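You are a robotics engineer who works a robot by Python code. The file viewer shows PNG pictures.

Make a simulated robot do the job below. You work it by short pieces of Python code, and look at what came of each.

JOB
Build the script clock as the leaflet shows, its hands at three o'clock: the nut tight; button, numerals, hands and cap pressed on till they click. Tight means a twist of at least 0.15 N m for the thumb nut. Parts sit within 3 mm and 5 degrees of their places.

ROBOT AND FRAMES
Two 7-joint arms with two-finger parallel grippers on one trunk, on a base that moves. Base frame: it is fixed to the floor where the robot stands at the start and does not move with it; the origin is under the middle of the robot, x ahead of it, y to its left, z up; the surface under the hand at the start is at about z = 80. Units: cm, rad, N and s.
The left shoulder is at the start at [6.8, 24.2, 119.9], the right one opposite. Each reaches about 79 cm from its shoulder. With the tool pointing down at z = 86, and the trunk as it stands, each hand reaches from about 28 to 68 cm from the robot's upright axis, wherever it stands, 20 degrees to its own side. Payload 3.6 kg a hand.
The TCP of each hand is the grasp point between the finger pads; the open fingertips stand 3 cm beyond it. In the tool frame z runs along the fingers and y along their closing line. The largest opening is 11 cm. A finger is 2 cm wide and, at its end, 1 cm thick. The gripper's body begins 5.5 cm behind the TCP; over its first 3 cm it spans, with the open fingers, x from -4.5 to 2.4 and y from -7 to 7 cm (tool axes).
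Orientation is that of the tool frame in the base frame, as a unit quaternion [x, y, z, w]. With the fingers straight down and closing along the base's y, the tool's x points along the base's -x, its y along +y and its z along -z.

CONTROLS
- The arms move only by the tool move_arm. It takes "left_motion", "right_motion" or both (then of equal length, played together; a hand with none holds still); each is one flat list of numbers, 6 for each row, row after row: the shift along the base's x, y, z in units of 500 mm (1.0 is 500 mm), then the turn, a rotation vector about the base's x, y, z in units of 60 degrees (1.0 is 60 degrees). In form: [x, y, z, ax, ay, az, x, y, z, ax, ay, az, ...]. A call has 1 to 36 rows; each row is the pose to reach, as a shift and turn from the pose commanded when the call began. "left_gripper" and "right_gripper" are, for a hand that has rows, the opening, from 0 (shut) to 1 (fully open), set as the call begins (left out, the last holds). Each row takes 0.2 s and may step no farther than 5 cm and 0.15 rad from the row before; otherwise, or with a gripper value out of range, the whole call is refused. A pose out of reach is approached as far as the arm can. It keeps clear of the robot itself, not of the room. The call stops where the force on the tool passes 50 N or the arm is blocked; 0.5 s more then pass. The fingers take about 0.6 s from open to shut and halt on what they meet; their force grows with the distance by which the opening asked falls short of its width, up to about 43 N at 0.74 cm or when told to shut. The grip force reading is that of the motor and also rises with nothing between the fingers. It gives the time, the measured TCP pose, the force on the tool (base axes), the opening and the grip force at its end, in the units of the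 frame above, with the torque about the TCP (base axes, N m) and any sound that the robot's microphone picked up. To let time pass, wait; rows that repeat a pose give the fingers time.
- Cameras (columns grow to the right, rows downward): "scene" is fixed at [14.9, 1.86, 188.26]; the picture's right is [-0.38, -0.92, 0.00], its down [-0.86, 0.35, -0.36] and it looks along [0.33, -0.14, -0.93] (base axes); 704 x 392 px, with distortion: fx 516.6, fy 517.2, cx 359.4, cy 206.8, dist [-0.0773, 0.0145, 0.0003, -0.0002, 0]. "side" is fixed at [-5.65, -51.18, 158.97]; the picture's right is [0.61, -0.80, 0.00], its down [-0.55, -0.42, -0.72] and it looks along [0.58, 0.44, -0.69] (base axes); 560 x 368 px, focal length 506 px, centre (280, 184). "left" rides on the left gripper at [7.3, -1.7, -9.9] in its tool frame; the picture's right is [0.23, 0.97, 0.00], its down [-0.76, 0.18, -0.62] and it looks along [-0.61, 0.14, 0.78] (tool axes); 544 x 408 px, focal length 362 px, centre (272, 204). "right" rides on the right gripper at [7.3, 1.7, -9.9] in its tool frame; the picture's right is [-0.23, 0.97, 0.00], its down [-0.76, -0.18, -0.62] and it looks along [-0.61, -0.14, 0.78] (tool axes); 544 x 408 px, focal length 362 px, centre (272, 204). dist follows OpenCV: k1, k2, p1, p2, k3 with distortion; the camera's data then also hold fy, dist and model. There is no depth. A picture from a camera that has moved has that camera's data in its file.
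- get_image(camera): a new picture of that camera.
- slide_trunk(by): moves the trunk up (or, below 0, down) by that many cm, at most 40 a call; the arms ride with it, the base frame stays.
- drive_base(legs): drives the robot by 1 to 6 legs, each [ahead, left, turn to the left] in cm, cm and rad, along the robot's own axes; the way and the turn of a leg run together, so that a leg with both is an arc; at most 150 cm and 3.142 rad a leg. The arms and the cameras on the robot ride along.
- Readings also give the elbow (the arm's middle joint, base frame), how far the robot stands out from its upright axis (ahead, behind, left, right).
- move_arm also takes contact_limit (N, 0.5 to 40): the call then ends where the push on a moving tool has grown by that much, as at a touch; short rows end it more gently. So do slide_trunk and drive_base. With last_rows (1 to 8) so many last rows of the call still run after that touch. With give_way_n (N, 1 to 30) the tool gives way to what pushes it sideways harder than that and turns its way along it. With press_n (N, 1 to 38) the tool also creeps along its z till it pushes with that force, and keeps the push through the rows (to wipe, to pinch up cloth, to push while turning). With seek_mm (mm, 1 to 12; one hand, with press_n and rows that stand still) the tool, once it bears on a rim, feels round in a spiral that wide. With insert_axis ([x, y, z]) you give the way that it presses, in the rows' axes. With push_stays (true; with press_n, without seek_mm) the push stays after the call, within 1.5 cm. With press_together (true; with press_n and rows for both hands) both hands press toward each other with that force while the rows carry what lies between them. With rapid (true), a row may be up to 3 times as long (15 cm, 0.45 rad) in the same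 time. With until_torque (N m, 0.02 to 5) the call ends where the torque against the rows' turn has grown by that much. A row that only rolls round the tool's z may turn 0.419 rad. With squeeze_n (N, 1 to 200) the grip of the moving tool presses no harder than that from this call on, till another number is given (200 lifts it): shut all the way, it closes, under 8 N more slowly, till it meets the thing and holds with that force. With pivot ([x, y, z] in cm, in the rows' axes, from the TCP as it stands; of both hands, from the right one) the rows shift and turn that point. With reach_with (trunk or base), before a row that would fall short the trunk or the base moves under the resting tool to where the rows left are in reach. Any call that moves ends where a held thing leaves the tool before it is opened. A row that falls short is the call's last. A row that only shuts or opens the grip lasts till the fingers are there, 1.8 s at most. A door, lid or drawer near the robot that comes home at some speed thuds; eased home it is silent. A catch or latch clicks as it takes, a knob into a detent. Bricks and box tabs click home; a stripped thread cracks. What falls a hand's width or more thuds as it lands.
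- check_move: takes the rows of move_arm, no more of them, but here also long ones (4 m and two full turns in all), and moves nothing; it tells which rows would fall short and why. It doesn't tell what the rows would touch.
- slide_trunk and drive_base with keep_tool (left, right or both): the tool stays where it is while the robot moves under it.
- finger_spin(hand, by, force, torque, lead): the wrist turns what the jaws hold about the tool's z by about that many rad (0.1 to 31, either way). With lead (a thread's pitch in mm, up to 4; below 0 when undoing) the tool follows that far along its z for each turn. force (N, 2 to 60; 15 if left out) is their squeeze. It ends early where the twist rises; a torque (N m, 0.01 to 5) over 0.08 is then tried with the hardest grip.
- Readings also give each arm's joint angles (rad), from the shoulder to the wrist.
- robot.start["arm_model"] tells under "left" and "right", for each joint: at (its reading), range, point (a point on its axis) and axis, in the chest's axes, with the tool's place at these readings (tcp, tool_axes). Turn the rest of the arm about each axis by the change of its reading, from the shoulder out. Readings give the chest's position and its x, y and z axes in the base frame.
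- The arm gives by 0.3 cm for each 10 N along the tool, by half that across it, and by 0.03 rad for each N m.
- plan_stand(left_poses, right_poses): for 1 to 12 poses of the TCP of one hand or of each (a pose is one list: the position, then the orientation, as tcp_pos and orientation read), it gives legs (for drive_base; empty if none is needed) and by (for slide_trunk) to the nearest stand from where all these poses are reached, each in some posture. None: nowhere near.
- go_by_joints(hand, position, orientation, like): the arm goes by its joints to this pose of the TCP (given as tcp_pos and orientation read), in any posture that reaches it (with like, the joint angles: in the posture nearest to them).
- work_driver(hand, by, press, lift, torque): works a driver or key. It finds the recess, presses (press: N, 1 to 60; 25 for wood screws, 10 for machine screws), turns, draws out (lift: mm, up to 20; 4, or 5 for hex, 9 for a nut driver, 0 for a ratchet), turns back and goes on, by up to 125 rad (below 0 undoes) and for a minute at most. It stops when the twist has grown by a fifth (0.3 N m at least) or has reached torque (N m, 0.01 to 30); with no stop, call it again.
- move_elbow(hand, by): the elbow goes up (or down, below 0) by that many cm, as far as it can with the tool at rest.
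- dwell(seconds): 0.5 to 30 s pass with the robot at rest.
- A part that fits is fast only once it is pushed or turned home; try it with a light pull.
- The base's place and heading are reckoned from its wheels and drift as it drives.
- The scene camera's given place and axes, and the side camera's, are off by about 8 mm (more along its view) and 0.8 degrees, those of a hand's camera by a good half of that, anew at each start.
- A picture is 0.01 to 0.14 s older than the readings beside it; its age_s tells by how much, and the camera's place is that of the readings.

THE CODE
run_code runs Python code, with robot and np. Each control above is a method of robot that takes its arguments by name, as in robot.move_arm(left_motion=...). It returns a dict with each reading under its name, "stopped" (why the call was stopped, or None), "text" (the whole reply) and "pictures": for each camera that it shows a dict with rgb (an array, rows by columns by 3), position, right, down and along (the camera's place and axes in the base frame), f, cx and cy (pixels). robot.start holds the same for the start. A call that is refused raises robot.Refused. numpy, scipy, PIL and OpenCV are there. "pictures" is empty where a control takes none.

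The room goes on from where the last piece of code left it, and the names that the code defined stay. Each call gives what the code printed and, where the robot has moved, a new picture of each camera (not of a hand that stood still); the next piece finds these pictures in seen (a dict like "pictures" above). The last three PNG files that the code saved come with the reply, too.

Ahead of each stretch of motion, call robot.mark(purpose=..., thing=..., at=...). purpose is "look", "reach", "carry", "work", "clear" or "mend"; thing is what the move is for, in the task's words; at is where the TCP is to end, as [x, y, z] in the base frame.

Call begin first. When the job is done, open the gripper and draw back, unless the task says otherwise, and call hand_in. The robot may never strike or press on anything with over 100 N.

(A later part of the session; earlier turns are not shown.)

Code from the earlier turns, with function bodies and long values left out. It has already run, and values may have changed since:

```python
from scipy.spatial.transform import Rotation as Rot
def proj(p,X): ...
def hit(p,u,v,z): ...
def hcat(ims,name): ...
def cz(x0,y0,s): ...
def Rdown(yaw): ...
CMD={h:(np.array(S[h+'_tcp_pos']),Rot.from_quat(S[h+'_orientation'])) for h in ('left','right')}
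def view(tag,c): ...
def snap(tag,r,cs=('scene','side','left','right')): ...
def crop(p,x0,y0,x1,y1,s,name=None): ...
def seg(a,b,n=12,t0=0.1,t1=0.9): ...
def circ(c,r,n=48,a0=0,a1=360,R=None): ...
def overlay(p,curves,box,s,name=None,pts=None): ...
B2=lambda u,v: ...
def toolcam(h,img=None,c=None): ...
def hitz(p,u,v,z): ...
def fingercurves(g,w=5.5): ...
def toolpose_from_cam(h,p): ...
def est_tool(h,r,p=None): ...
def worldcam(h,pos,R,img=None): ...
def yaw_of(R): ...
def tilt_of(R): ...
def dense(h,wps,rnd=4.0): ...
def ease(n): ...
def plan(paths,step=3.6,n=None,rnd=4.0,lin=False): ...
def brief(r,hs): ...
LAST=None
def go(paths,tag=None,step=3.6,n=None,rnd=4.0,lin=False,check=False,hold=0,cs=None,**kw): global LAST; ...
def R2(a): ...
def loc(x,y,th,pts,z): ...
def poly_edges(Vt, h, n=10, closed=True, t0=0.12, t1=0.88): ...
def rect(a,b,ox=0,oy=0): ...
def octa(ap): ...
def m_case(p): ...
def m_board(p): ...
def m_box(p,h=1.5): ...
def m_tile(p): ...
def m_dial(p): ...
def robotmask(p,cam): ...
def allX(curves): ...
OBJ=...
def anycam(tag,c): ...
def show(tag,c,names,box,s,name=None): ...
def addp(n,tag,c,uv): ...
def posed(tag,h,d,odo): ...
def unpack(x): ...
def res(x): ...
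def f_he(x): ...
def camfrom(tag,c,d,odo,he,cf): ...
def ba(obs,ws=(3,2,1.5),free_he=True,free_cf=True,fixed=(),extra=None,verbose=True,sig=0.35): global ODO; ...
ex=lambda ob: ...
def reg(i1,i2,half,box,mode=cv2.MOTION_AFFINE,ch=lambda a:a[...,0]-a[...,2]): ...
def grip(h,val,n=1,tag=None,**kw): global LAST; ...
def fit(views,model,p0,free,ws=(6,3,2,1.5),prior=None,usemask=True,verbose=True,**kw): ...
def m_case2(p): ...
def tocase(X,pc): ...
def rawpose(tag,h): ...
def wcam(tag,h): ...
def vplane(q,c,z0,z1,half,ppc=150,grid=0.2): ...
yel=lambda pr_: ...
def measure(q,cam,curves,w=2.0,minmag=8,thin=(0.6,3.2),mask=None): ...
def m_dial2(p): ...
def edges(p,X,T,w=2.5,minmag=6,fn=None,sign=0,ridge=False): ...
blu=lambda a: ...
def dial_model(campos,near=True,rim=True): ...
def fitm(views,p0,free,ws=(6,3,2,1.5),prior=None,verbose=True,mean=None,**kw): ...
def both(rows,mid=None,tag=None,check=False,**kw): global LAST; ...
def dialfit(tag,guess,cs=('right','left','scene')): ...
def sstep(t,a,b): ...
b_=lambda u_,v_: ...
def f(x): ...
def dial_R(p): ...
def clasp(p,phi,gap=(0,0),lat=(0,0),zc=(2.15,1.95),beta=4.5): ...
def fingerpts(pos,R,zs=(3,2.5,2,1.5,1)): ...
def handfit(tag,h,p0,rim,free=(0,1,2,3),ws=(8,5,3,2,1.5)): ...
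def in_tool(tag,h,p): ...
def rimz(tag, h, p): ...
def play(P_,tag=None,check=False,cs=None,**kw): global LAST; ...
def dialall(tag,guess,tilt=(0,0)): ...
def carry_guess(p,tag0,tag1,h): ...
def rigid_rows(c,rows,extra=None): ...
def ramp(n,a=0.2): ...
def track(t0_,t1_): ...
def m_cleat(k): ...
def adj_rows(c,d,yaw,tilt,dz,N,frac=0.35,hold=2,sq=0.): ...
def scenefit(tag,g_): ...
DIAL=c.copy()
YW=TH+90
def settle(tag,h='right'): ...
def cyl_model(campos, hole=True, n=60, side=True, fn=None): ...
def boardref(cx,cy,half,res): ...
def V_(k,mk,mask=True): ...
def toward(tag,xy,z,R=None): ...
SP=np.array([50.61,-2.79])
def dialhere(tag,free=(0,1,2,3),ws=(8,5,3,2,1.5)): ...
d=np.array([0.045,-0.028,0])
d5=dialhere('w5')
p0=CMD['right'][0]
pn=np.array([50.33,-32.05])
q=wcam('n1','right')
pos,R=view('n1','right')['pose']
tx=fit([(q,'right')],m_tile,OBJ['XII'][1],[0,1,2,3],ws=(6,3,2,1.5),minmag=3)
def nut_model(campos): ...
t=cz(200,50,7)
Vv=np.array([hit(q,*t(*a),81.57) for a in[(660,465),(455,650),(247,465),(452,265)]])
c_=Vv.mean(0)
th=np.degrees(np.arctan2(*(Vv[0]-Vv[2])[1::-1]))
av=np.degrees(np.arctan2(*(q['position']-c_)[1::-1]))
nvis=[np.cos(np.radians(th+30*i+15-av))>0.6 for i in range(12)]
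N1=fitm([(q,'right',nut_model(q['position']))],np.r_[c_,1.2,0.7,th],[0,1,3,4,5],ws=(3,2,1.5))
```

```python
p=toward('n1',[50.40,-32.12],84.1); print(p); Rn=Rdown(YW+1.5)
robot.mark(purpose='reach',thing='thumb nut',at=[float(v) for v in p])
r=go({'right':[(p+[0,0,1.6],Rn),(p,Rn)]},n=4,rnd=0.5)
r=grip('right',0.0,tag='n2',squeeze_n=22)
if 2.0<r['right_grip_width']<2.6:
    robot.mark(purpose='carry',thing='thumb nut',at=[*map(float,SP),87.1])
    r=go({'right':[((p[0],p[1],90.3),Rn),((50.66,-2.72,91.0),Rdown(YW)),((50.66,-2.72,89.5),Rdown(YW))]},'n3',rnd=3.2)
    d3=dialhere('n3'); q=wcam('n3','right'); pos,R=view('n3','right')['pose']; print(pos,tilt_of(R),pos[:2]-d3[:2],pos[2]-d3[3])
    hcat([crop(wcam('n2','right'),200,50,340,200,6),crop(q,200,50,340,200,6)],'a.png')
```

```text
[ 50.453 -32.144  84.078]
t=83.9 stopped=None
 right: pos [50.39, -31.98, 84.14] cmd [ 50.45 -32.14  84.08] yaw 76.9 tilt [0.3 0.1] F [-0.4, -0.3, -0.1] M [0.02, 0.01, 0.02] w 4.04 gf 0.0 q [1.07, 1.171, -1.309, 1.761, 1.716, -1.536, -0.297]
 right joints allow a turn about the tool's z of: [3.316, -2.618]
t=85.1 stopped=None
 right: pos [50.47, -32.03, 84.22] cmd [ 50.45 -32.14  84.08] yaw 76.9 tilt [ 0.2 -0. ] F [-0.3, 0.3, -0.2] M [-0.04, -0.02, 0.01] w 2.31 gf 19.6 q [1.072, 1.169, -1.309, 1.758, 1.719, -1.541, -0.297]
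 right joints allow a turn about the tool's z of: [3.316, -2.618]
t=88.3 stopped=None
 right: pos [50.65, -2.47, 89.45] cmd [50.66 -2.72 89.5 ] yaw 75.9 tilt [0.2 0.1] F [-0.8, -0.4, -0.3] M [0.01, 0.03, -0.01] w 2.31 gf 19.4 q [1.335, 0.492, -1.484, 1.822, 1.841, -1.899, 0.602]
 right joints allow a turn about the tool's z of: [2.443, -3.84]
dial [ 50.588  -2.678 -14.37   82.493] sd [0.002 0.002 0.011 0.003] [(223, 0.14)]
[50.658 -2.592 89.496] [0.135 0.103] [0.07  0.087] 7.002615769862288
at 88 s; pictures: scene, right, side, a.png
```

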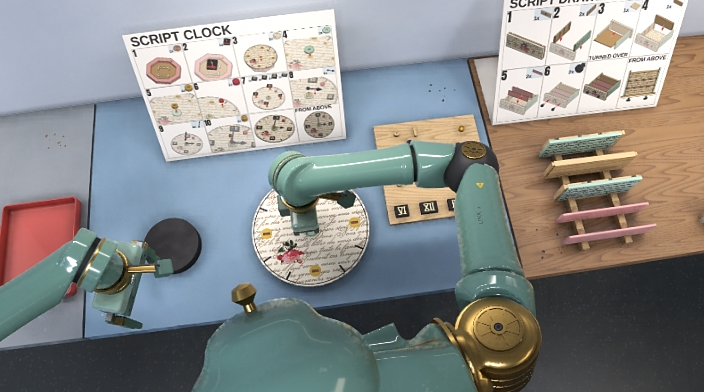

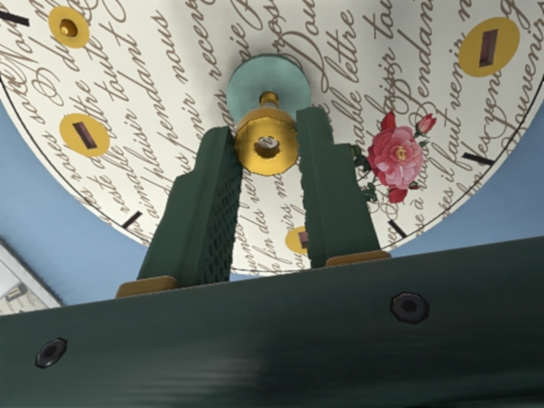

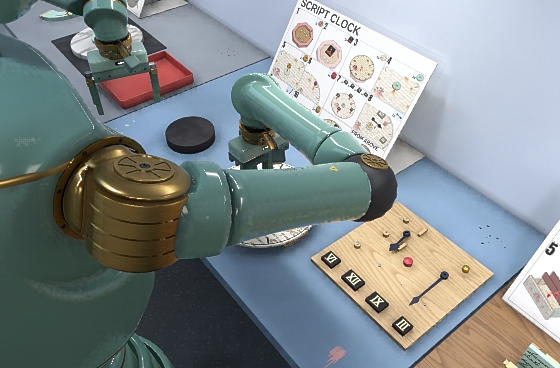

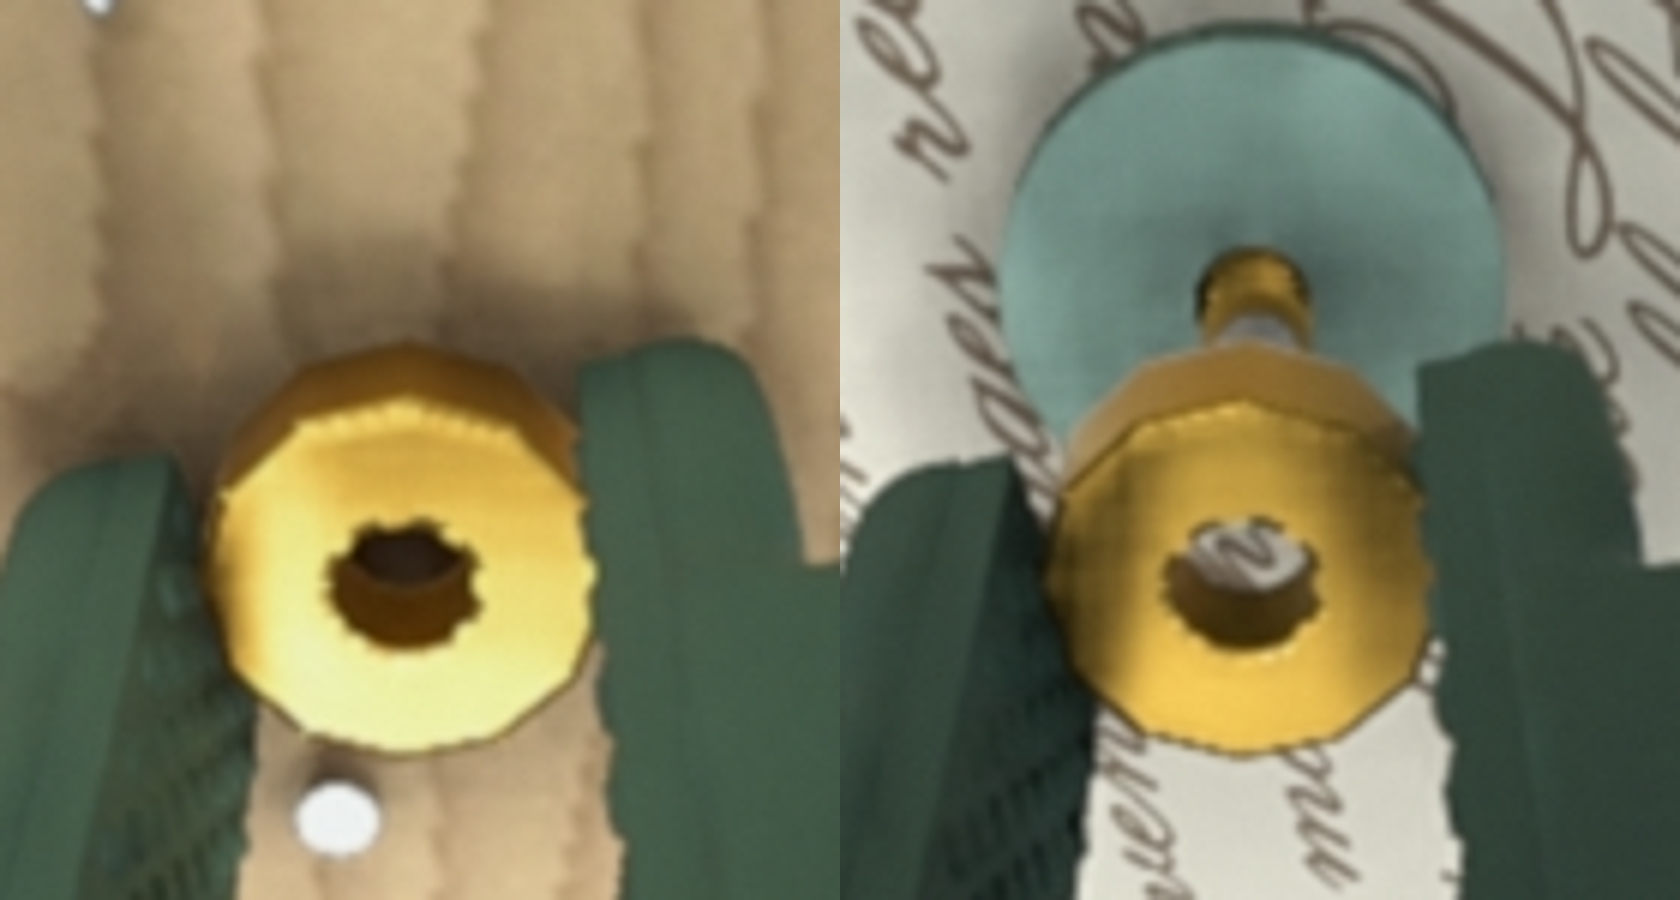

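```python
t=cz(200,50,6)
for zt in(2.4,2.5,2.6):
    z=pos[2]-zt; Vv=np.array([hit(q,*t(a-840,b),z) for a,b in[(1437,575),(1245,757),(1043,575),(1240,400)]]); c_=Vv.mean(0)
    print(zt,R.inv().apply(c_-pos),np.linalg.norm(Vv-c_,axis=1).mean(),c_[:2]-d3[:2])
def spindle_model(campos,segs=((0.40,0.45,1.2),(0.28,1.45,2.1),(0.18,2.2,2.8),(0.11,2.9,3.2))):
    def m(p):
        x,y,z=p[:3]; d=campos[:2]-p[:2]; d=d/np.linalg.norm(d); t_=np.array([-d[1],d[0]]); out=[]
        for r_,a,b in segs:
            for s in(-1,1): out.append((*seg(np.r_[p[:2]+s*r_*t_,z+a],np.r_[p[:2]+s*r_*t_,z+b],8),0))
        return out
    return m
vplane(q,d3,81.5,85,1.0,250,0.1).save('a.png')
Wd=fitm([(q,'right',lambda p:[(*circ(p[:3],p[3],60,150,330),0)],False)],np.r_[d3[:2],d3[3]+0.35,1.87],[0,1,3],ws=(2,1.5)); print(Wd[:2]-d3[:2])
```

```text
2.4 [ 0.099 -0.011  2.4  ] 1.1878458003963295 [ 0.062 -0.008]
2.5 [ 0.045 -0.026  2.5  ] 1.1983014970496653 [0.091 0.042]
2.6 [-0.01  -0.042  2.6  ] 1.2087571937029993 [0.119 0.091]
[50.672 -2.673  1.883] sd [0.006 0.007 0.007] [(54, 0.14)]
[0.085 0.005]
at 88 s; pictures: a.png
```

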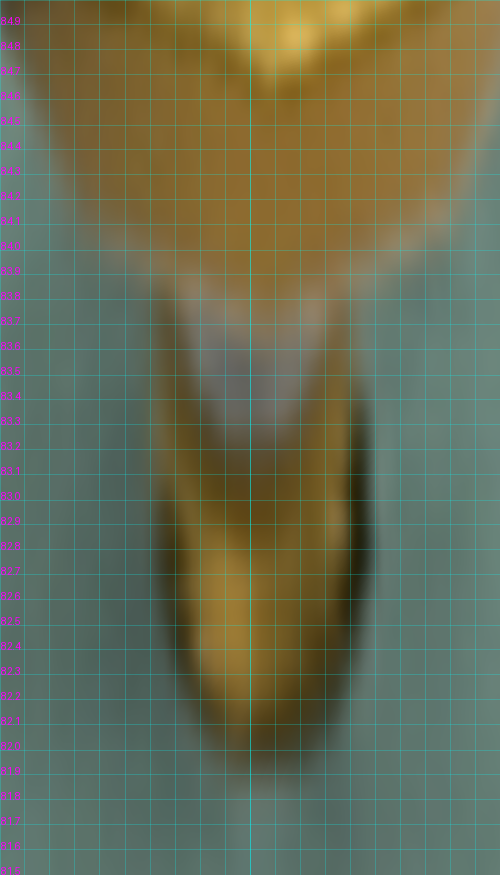

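```python
p0=CMD['right'][0]; d=np.array([-0.07,-0.05,0])
r=go({'right':[(p0+d+[0,0,-0.4],Rdown(YW)),(p0+d+[0,0,-3.4],Rdown(YW))]},'n4',n=12,rnd=0.2,contact_limit=4)
d4=dialhere('n4'); pos,R=view('n4','right')['pose']; print('TCP over dial',pos[2]-d4[3],pos[:2]-d4[:2])
crop(view('n4','right')['p'],190,70,350,230,6,'a.png')
```

```text
t=91.0 stopped=stopped in row 11 (right hand): the force on the tool changed by as much as was asked; the commanded pose now lies on the row's line, as far along as the tool got
 right: pos [50.63, -2.69, 86.67] cmd [50.63 -2.69 86.67] yaw 75.8 tilt [0.3 0.1] F [0.5, 1.6, 1.8] M [0.0, -0.05, 0.01] w 2.27 gf 20.8 q [1.272, 0.487, -1.492, 1.791, 1.756, -1.854, 0.557]
 right joints allow a turn about the tool's z of: [2.443, -3.665]
 stopped in row 11 (right hand): the force on the tool changed by as much as was asked; the commanded pose now lies on the row's line, as far along as the tool got
dial [ 50.6    -2.737 -14.543  82.556] sd [0.002 0.002 0.012 0.003] [(161, 0.18)]
TCP over dial 4.14504482266166 [-0.027 -0.018]
at 91 s; pictures: scene, right, side, a.png
```

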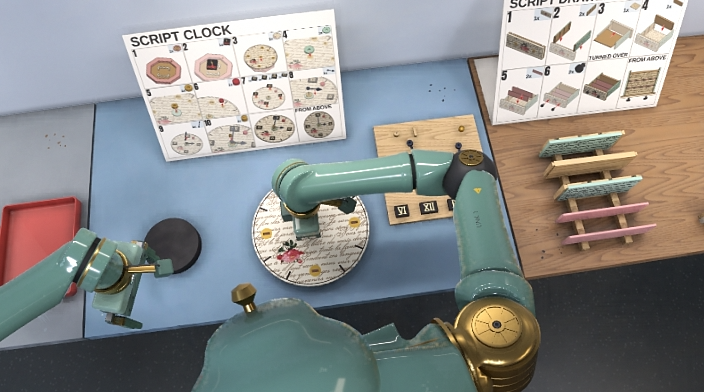

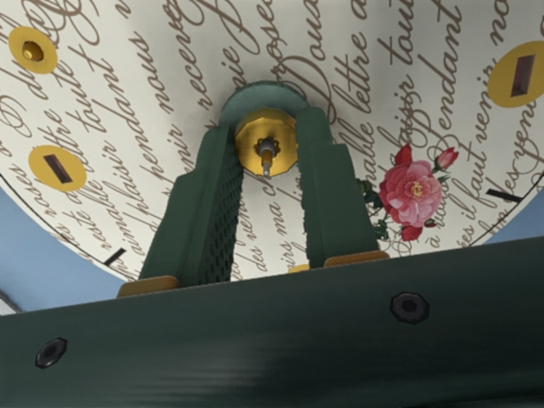

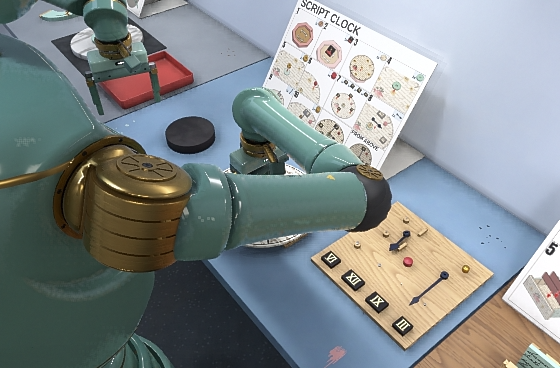

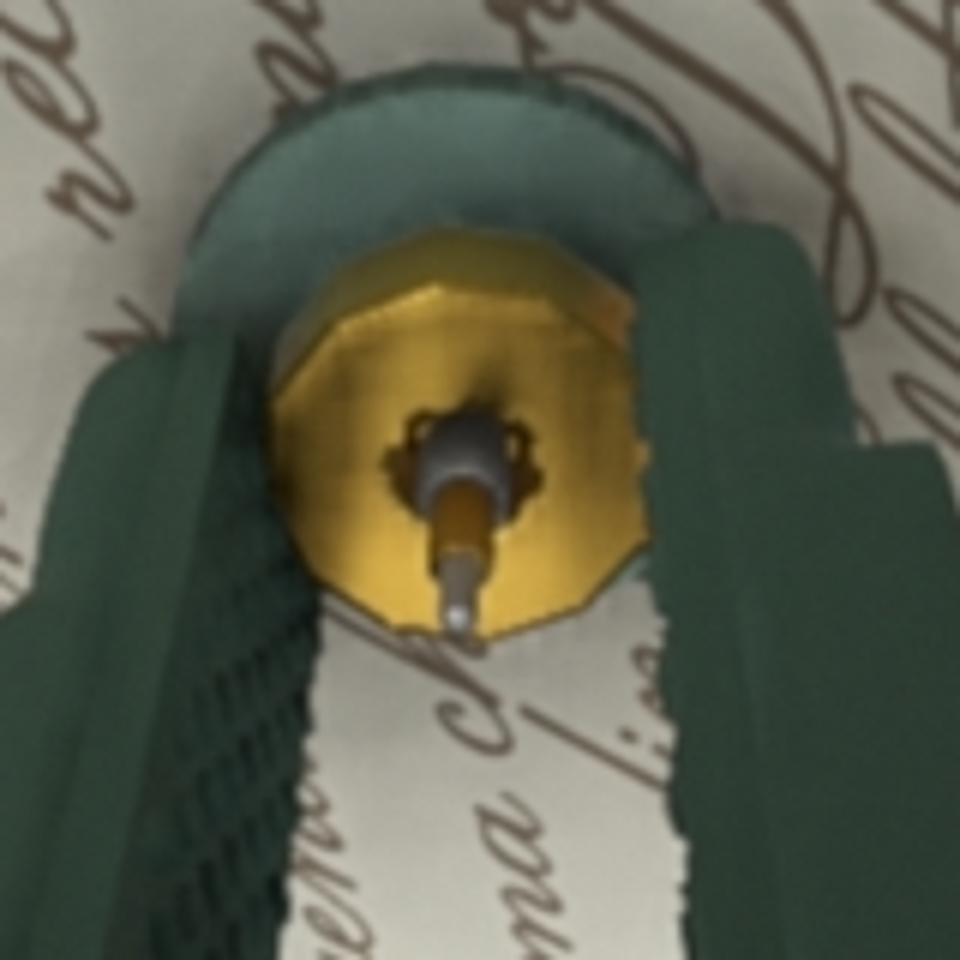

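```python
def nut_height(tag,guess):
    q=wcam(tag,'right'); d=dialhere(tag); c_=d[:2]+[0.01,-0.01]
    global nvis
    best=None
    for th in range(0,30,5):
        nvis=[False]*12
        p=np.r_[c_,d[3]+guess,1.185,0.8,th]
        Ms=measure(q,'right',nut_model(q['position'])(p),3,mask=robotmask(q,'right')); X=allX(nut_model(q['position'])(p)); e=np.abs(((proj(q,X)-Ms[0])*Ms[1]).sum(1))[Ms[2]]
        sc_=np.std(e)
        if best is None or sc_<best[0]: best=(sc_,p)
    p=fitm([(q,'right',nut_model(q['position']))],best[1],[2,3,5],ws=(5,3,2,1.5)); print('nut top over dial',p[2]-d[3],'TCP over dial',view(tag,'right')['pose'][0][2]-d[3])
    return overlay(q,[allX(nut_model(q['position'])(p))],(190,70,350,230),5)
i0=nut_height('n4',1.65)
robot.mark(purpose='work',thing='thumb nut',at=[50.6,-2.75,86.2])
r=robot.finger_spin(hand='right',by=6.28,force=15,torque=0.24,lead=1.25); brief(r,['right']); snap('n5',r,['scene','right'])
hcat([i0,nut_height('n5',1.5)],'a.png')
```

```text
dial [ 50.6    -2.737 -14.543  82.556] sd [0.002 0.002 0.012 0.003] [(161, 0.18)]
[84.202  1.19  10.651] sd [0.005 0.002 1.15 ] [(34, 0.1)]
nut top over dial 1.645740952954398 TCP over dial 4.14504482266166
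t=115.7 stopped=None
 right: pos [50.57, -2.76, 86.71] cmd [50.63 -2.69 86.67] yaw 75.0 tilt [-0.  -0.2] F [-0.1, 0.3, 0.5] M [0.0, 0.03, -0.01] w 3.58 gf 0.1 q [1.388, 0.489, -1.635, 1.791, 1.77, -1.717, 0.546]
 fingers rolled: 6.283
 strokes: 4
dial [ 50.527  -2.738 -14.493  82.493] sd [0.002 0.002 0.013 0.003] [(155, 0.17)]
[84.085  1.194  9.14 ] sd [0.006 0.002 1.135] [(44, 0.22)]
nut top over dial 1.591374984133978 TCP over dial 4.172132562671592
at 116 s; pictures: scene, right, side, a.png
```

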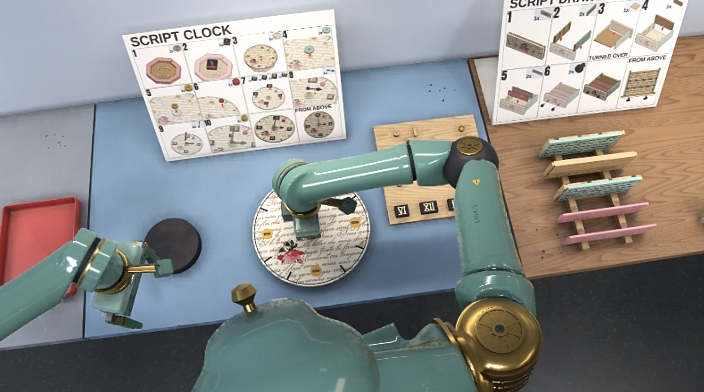

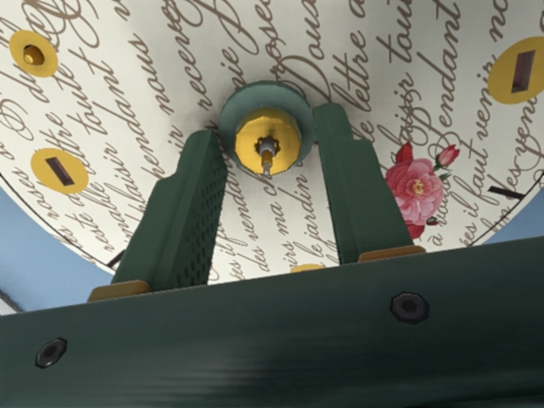

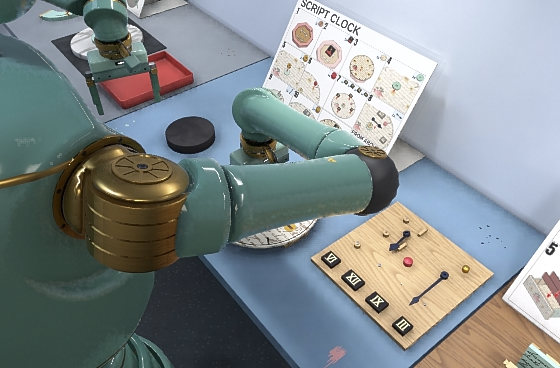

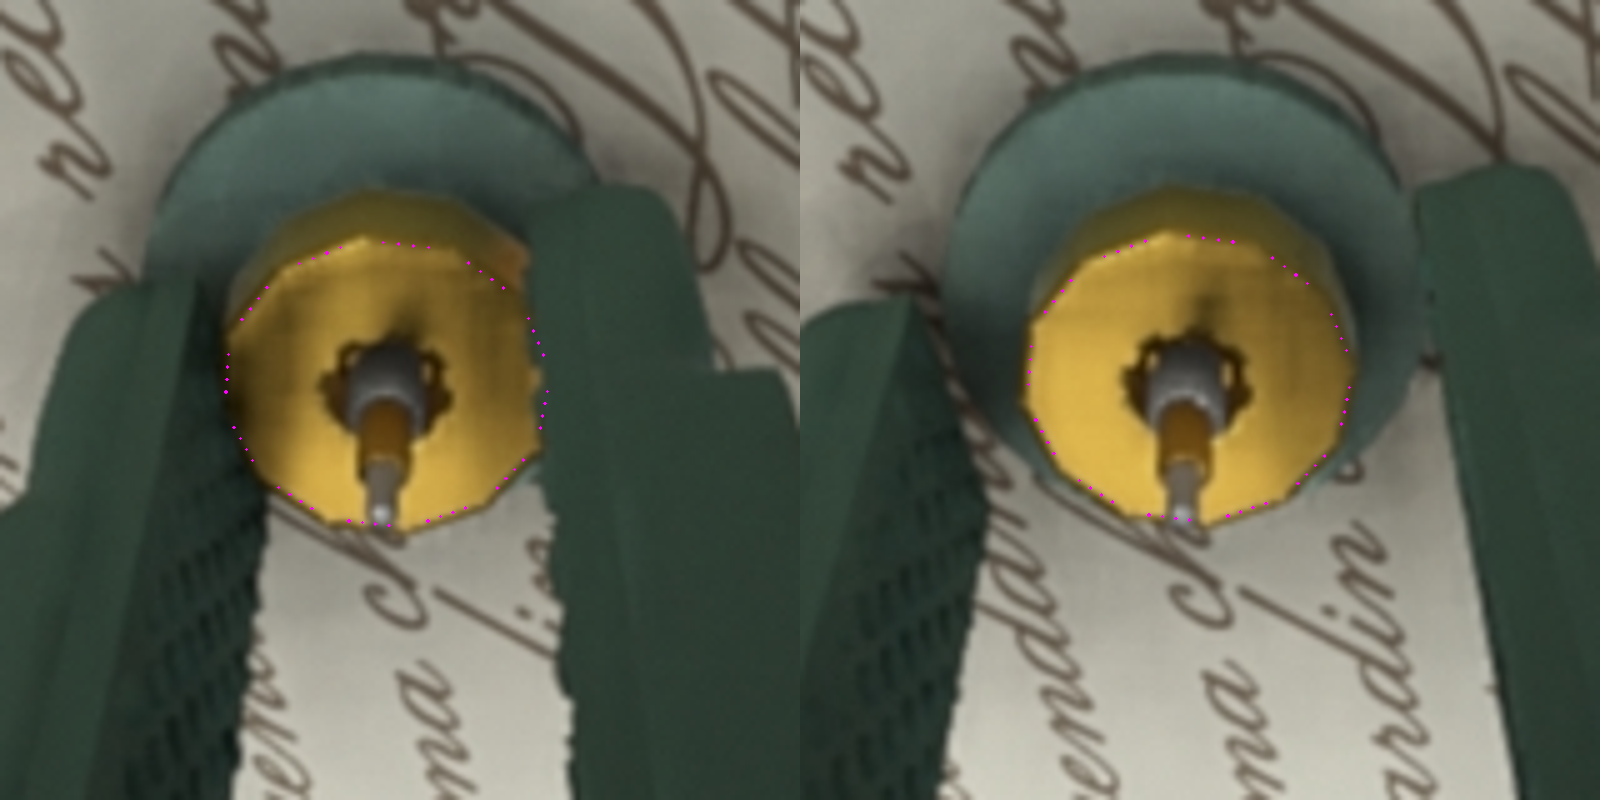

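```python
YAW=[75.0]
def roll(deg,step=0.40,dz=0.,xy=(0,0),tag=None,**kw):
    """pure roll about the vertical; deg<0 is clockwise from above"""
    global LAST
    n=int(np.ceil(abs(np.radians(deg))/step))+1; s=ramp(n,1.0/n*1.001)
    m=[float(v) for k in s for v in (xy[0]*k/50,xy[1]*k/50,dz*k/50,0,0,deg*k/60)]
    r=robot.move_arm(right_motion=m,**kw); LAST=r
    y=yaw_of(Rot.from_quat(r['right_orientation'])); exp=YAW[0]+deg
    YAW[0]=exp if not r['stopped'] else y+360*np.round((exp-y)/360)
    CMD['right']=(np.array(r['right_tcp_pos']),Rdown(YAW[0])); brief(r,['right'])
    if tag: snap(tag,r,['right'])
    return r
r=grip('right',0.0,squeeze_n=14)
r=roll(-120,tag='n6',press_n=4,until_torque=0.12)
nut_height('n6',1.55).save('a.png')
```

```text
t=117.1 stopped=None
 right: pos [50.55, -2.73, 86.57] cmd [50.63 -2.69 86.67] yaw 75.1 tilt [-0.2 -0.1] F [-1.0, 1.7, -0.2] M [0.03, -0.01, 0.03] w 2.27 gf 13.1 q [1.386, 0.49, -1.634, 1.789, 1.772, -1.716, 0.541]
 right joints allow a turn about the tool's z of: [2.443, -3.665]
t=118.9 stopped=None
 right: pos [50.52, -2.83, 86.5] cmd [50.52 -2.83 86.5 ] yaw -44.6 tilt [-0.4 -0.2] F [-0.3, -0.2, 3.8] M [0.03, -0.09, 0.04] w 2.27 gf 13.2 q [1.508, 0.473, -1.789, 1.778, 1.798, -1.567, 2.595]
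 right joints allow a turn about the tool's z of: [0.349, -5.585]
dial [ 50.48   -2.854 -15.963  82.503] sd [0.004 0.004 0.017 0.004] [(109, 0.12)]
[84.134  1.23   7.688] sd [0.008 0.004 1.909] [(21, 0.37)]
nut top over dial 1.6308951235654519 TCP over dial 4.0437100187576505
at 119 s; pictures: scene, right, side, a.png
```

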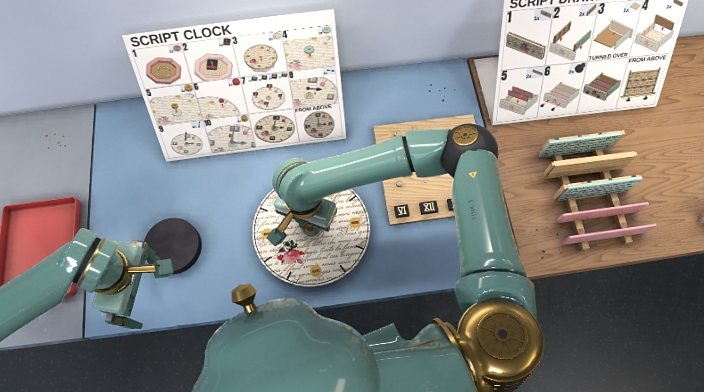

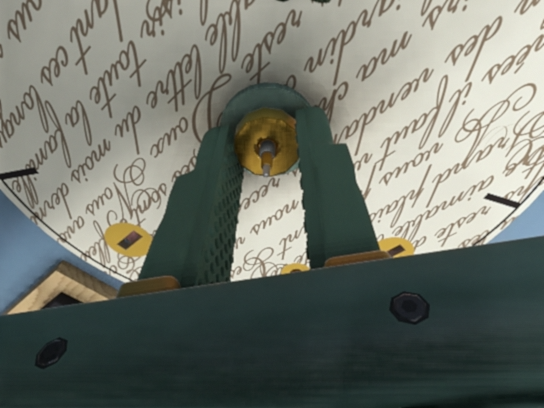

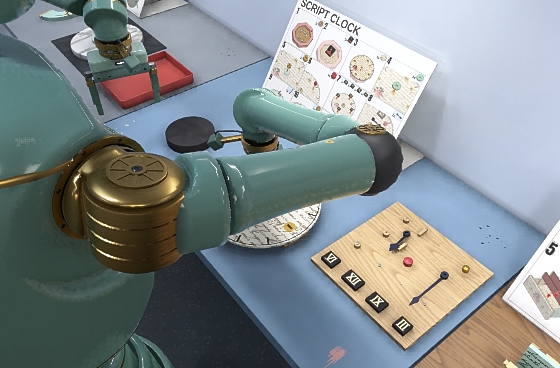

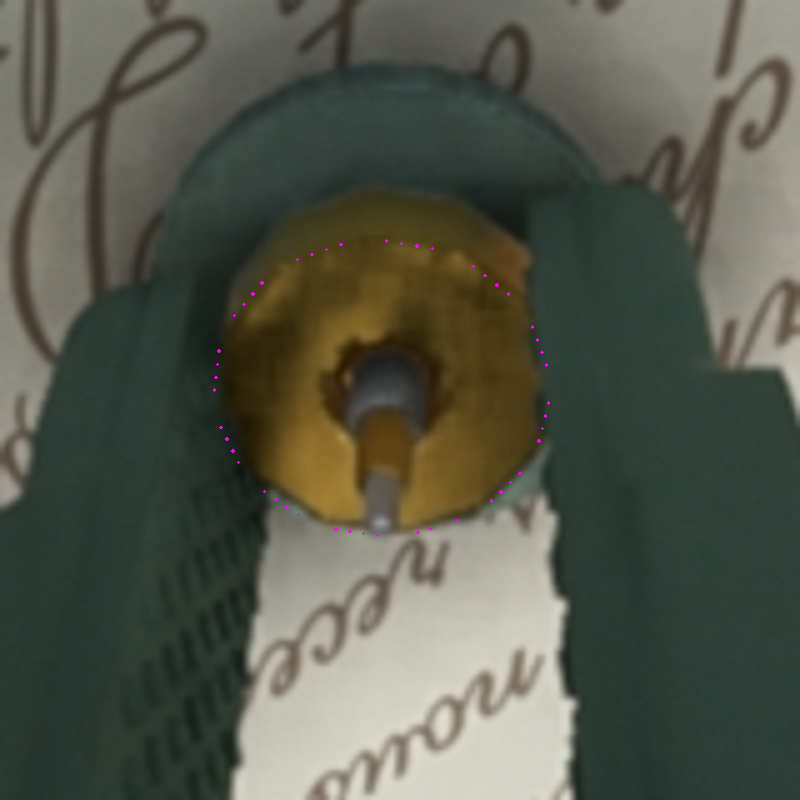

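```python
snap('n6s',r,['scene','side'])
qs=anycam('n6s','scene'); fitm([(qs,'scene',dial_model(qs['position'],False))],DIAL,[0,1,2],ws=(2,1.5,1.5))
qs=anycam('n1','scene'); fitm([(qs,'scene',dial_model(qs['position'],False))],DIAL,[0,1,2],ws=(2,1.5,1.5))
v=view('n6','right'); print(yaw_of(toolpose_from_cam('right',v['p'])[1]),yaw_of(v['pose'][1]),v['p']['age_s'])
d6=dialhere('n6'); q=wcam('n6','right'); overlay(q,[allX(dial_model(q['position'],True,False)(d6))],(0,0,544,320),2.8,'a.png')
```

```text
[ 50.529  -2.866 -14.633] sd [0.007 0.007 0.06 ] [(227, 0.1)]
[ 50.597  -2.775 -14.562] sd [0.006 0.006 0.048] [(304, 0.09)]
-44.48418454909478 -44.506925623964534 0.126
dial [ 50.48   -2.854 -15.963  82.503] sd [0.004 0.004 0.017 0.004] [(109, 0.12)]
at 119 s; pictures: a.png
```

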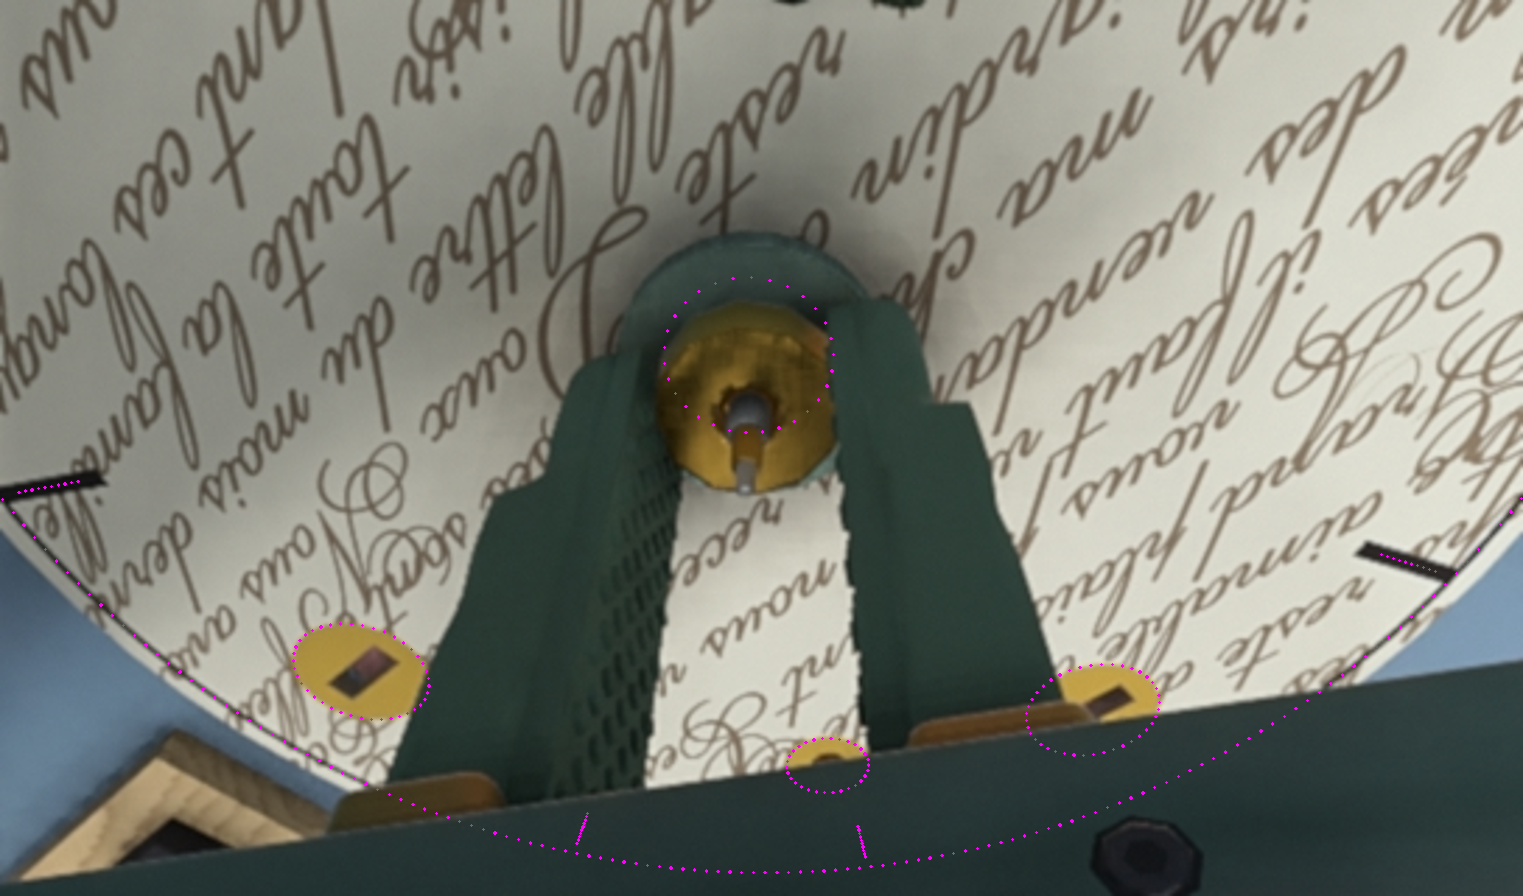

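```python
def stroke(tag,torque=0.12,step=0.40):
    r=roll(300,step=0.41)
    r=grip('right',0.0,squeeze_n=14)
    r=roll(-300,step=step,press_n=3,until_torque=torque)
    st=r['stopped']
    if not st:
        r=grip('right',0.32,tag=tag)
    return st
def nut_h2(tag):
    q=wcam(tag,'right'); d=dialhere(tag)
    p=fitm([(q,'right',lambda p:[(*circ(p[:3],p[3],90),0,dict(fn=yel))],False)],np.r_[d[:2],d[3]+NH[0],1.19],[2,3],ws=(4,3,2)); NH[0]=p[2]-d[3]
    print('nut top over dial',round(NH[0],3),'TCP over dial',round(view(tag,'right')['pose'][0][2]-d[3],3),(view(tag,'right')['pose'][0][:2]-d[:2]).round(2))
    return vplane(q,d,82.0,86.0,2.0,130,0.2)
import io,contextlib
NH=[1.55]
r=grip('right',0.32,tag='n7'); ims=[nut_h2('n7')]
for k in range(2):
    st=stroke(f'n8{k}')
    if st: break
    ims.append(nut_h2(f'n8{k}'))
hcat(ims,'a.png')
```

```text
t=119.5 stopped=None
 right: pos [50.59, -2.83, 86.5] cmd [50.52 -2.83 86.5 ] yaw -44.7 tilt [-0.4 -0.2] F [0.5, 0.3, 0.4] M [-0.03, 0.03, 0.02] w 3.57 gf 0.1 q [1.506, 0.471, -1.791, 1.778, 1.792, -1.566, 2.599]
 right joints allow a turn about the tool's z of: [0.349, -5.585]
dial [ 50.478  -2.851 -14.355  82.553] sd [0.004 0.005 0.018 0.005] [(72, 0.09)]
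[84.089  1.202] sd [0.008 0.004] [(70, 0.78)]
nut top over dial 1.536 TCP over dial 3.874 [0.05 0.06]
t=122.9 stopped=None
 right: pos [50.57, -2.83, 86.51] cmd [50.57 -2.83 86.51] yaw -104.6 tilt [-0.2  0.3] F [-0.6, 0.0, 0.3] M [0.0, -0.01, -0.01] w 3.57 gf 0.0 q [1.237, 0.489, -1.452, 1.785, 1.752, -1.881, -2.583]
 right joints allow a turn about the tool's z of: [5.585, -0.349]
t=124.1 stopped=None
 right: pos [50.58, -2.84, 86.49] cmd [50.57 -2.83 86.51] yaw -104.5 tilt [-0.4  0.1] F [-0.7, -0.4, 0.6] M [0.0, 0.0, 0.01] w 2.43 gf 12.0 q [1.237, 0.487, -1.454, 1.782, 1.754, -1.881, -2.587]
 right joints allow a turn about the tool's z of: [5.585, -0.349]
t=127.6 stopped=None
 right: pos [50.55, -2.82, 86.36] cmd [50.55 -2.82 86.36] yaw -44.8 tilt [-0.2 -0.2] F [1.8, -1.2, 1.8] M [-0.03, -0.01, 0.04] w 2.42 gf 10.8 q [1.529, 0.466, -1.822, 1.782, 1.789, -1.534, 2.597]
 right joints allow a turn about the tool's z of: [0.349, -5.585]
t=128.1 stopped=None
 right: pos [50.43, -2.74, 86.1] cmd [50.55 -2.82 86.36] yaw -44.8 tilt [-0.2 -0.3] F [0.4, 0.8, 0.0] M [-0.01, -0.02, 0.04] w 3.51 gf 0.0 q [1.527, 0.464, -1.822, 1.782, 1.789, -1.534, 2.599]
 right joints allow a turn about the tool's z of: [0.349, -5.585]
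dial [ 50.599  -2.879 -14.538  82.509] sd [0.004 0.005 0.018 0.005] [(66, 0.07)]
[83.969  1.195] sd [0.007 0.003] [(69, 0.26)]
nut top over dial 1.459 TCP over dial 3.703 [-0.11  0.12]
t=131.5 stopped=None
 right: pos [50.53, -2.87, 86.26] cmd [50.53 -2.87 86.26] yaw -104.7 tilt [-0.4  0.3] F [-0.1, -0.2, 1.4] M [0.01, 0.04, -0.01] w 3.51 gf 0.1 q [1.267, 0.492, -1.494, 1.784, 1.752, -1.838, -2.594]
 right joints allow a turn about the tool's z of: [5.585, -0.349]
t=132.7 stopped=None
 right: pos [50.46, -2.82, 86.11] cmd [50.53 -2.87 86.26] yaw -104.7 tilt [-0.4 -0. ] F [1.3, -1.0, 1.9] M [-0.01, 0.03, 0.0] w 2.39 gf 12.1 q [1.267, 0.489, -1.497, 1.782, 1.752, -1.84, -2.59]
 right joints allow a turn about the tool's z of: [5.585, -0.349]
t=136.2 stopped=None
 right: pos [50.61, -2.76, 86.15] cmd [50.61 -2.76 86.15] yaw -44.9 tilt [-0.2 -0.2] F [-0.5, 2.2, 3.3] M [0.18, -0.05, 0.04] w 2.26 gf 11.6 q [1.548, 0.461, -1.85, 1.78, 1.792, -1.504, 2.592]
 right joints allow a turn about the tool's z of: [0.698, -5.585]
t=136.7 stopped=None
 right: pos [50.53, -3.04, 86.21] cmd [50.61 -2.76 86.15] yaw -44.8 tilt [-0.1 -0.1] F [-0.5, 0.4, 4.6] M [0.01, -0.03, -0.01] w 3.44 gf 0.0 q [1.548, 0.463, -1.85, 1.782, 1.789, -1.503, 2.588]
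 right joints allow a turn about the tool's z of: [0.698, -5.585]
dial [ 50.673  -2.859 -14.884  82.531] sd [0.004 0.005 0.018 0.005] [(71, 0.09)]
[83.962  1.18 ] sd [0.006 0.003] [(76, 0.51)]
nut top over dial 1.431 TCP over dial 3.666 [-0.13 -0.01]
at 137 s; pictures: scene, right, side, a.png
```

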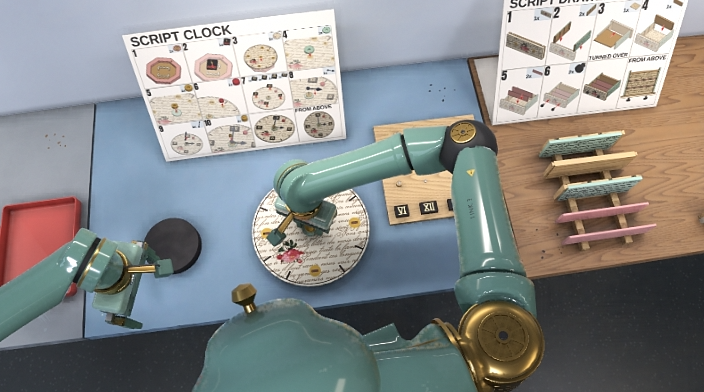

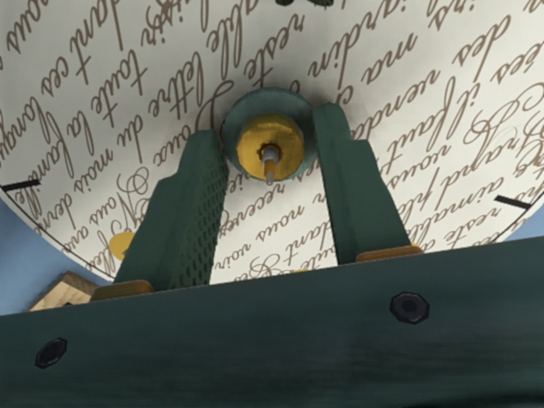

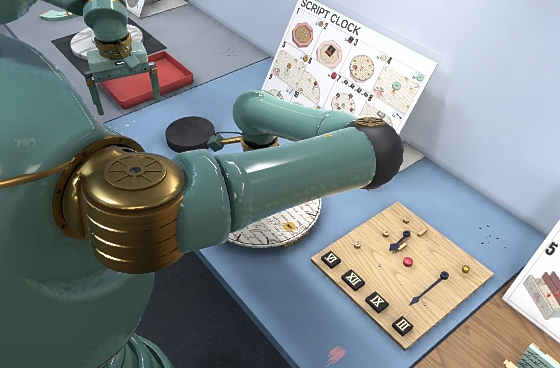

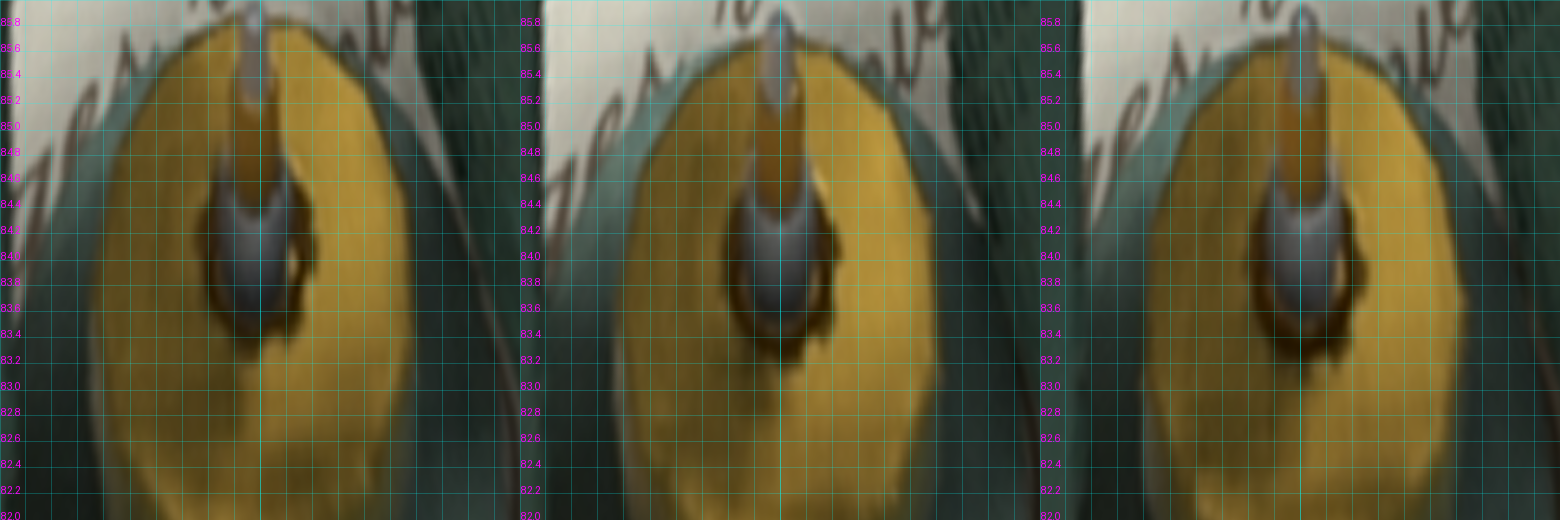

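```python
def stroke(tag,up_=0.,xy=(0,0),torque=0.10,step=0.33):
    with contextlib.redirect_stdout(io.StringIO()):
        n=14; s=ramp(n,1.001/n); e=sstep(np.arange(1,n+1)/n,-0.1,0.2)
        if up_: 
            m=[float(v) for k in (0.3,) for v in (xy[0]/50,xy[1]/50,up_/50,0,0,5/60)]; robot.move_arm(right_motion=m); YAW[0]+=5; r=roll(295,step=0.41)
        else: r=roll(300,step=0.41)
        r=grip('right',0.0,squeeze_n=16)
    print('w',r['right_grip_width'],r['right_contact_force'])
    r=roll(-300,step=step,dz=-0.06,until_torque=torque)
    st=r['stopped']
    if not st:
        with contextlib.redirect_stdout(io.StringIO()): r=grip('right',0.32,tag=tag)
    return st
ims=[]
for k in range(3):
    st=stroke(f'n9{k}',0.28 if k==0 else 0,(0.06,0))
    if st: break
    ims.append(nut_h2(f'n9{k}'))
if ims: hcat(ims,'a.png')
```

```text
w 2.41 [-1.4, -0.3, 1.7]
t=146.0 stopped=None
 right: pos [50.59, -2.79, 86.32] cmd [50.59 -2.79 86.32] yaw -44.8 tilt [-0.4 -0.1] F [-1.6, -1.0, 1.3] M [0.03, -0.02, 0.0] w 2.41 gf 12.2 q [1.546, 0.459, -1.847, 1.772, 1.799, -1.504, 2.58]
 right joints allow a turn about the tool's z of: [0.698, -5.585]
dial [ 50.621  -2.848 -15.055  82.573] sd [0.004 0.005 0.018 0.005] [(74, 0.08)]
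[83.906  1.193] sd [0.007 0.003] [(76, 0.75)]
nut top over dial 1.333 TCP over dial 3.76 [-0.06  0.04]
w 2.42 [0.5, -0.5, 0.4]
t=153.2 stopped=stopped in row 7 (right hand): the torque grew by the amount asked; the commanded pose is now the measured one
 right: pos [50.55, -2.85, 86.27] cmd [50.55 -2.85 86.27] yaw 166.2 tilt [0.1 0.1] F [0.0, -0.5, 1.7] M [-0.02, 0.02, -0.16] w 2.24 gf 11.9 q [1.347, 0.492, -1.597, 1.785, 1.751, -1.742, -1.049]
 right joints allow a turn about the tool's z of: [4.189, -1.92]
 stopped in row 7 (right hand): the torque grew by the amount asked; the commanded pose is now the measured one
at 153 s; pictures: scene, right, side, a.png
```

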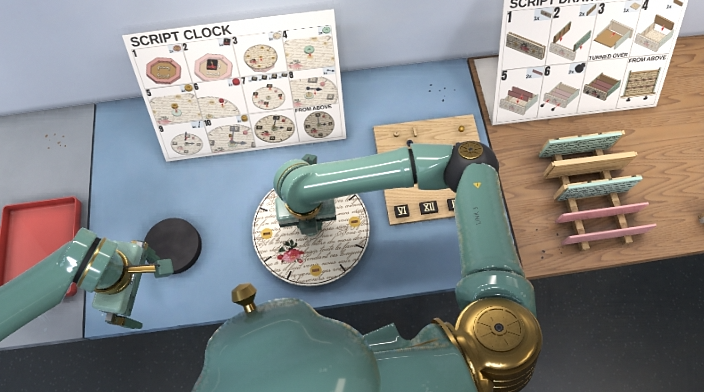

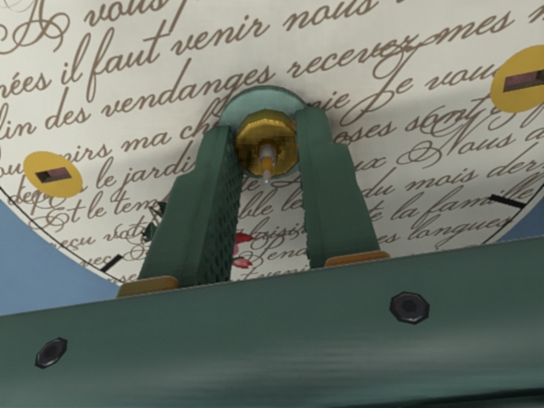

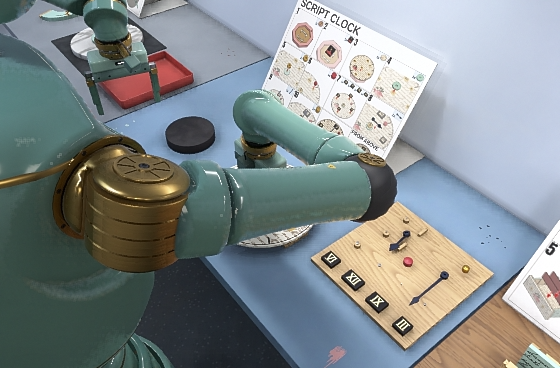

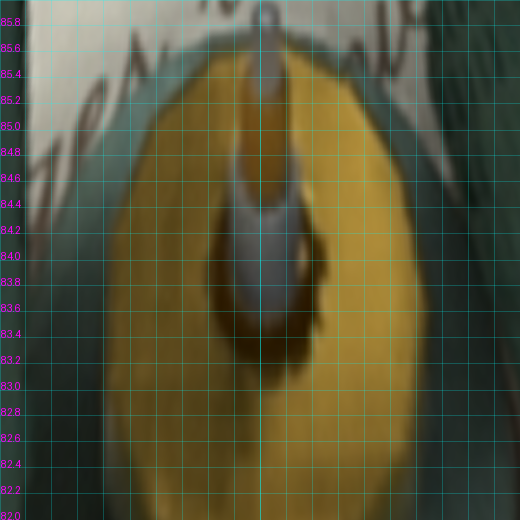

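```python
r=grip('right',0.0,squeeze_n=30)
def slowturn(tq,rad=0.03,n=20):
    m=[float(v) for k in range(1,n+1) for v in (0,0,0,0,0,-rad*k/(np.pi/3))]
    r=robot.move_arm(right_motion=m,until_torque=tq); YAW[0]=yaw_of(Rot.from_quat(r['right_orientation']))%360
    CMD['right']=(np.array(r['right_tcp_pos']),Rdown(YAW[0])); brief(r,['right']); return r
r=slowturn(0.22)
```

```text
t=153.5 stopped=None
 right: pos [50.53, -2.83, 86.27] cmd [50.55 -2.85 86.27] yaw 166.1 tilt [0.1 0.1] F [0.9, -0.6, -0.4] M [0.01, -0.01, -0.04] w 2.24 gf 28.1 q [1.347, 0.492, -1.599, 1.787, 1.751, -1.742, -1.045]
 right joints allow a turn about the tool's z of: [4.189, -1.92]
t=155.5 stopped=stopped in row 5 (right hand): the torque grew by the amount asked; the commanded pose is now the measured one
 right: pos [50.52, -2.77, 86.22] cmd [50.52 -2.77 86.22] yaw 159.7 tilt [ 0.4 -0.2] F [1.6, -1.3, 0.8] M [-0.01, -0.03, 0.02] w 2.24 gf 28.6 q [1.354, 0.489, -1.607, 1.789, 1.751, -1.738, -0.929]
 right joints allow a turn about the tool's z of: [4.014, -2.094]
 stopped in row 5 (right hand): the torque grew by the amount asked; the commanded pose is now the measured one
at 156 s; pictures: scene, right, side
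```

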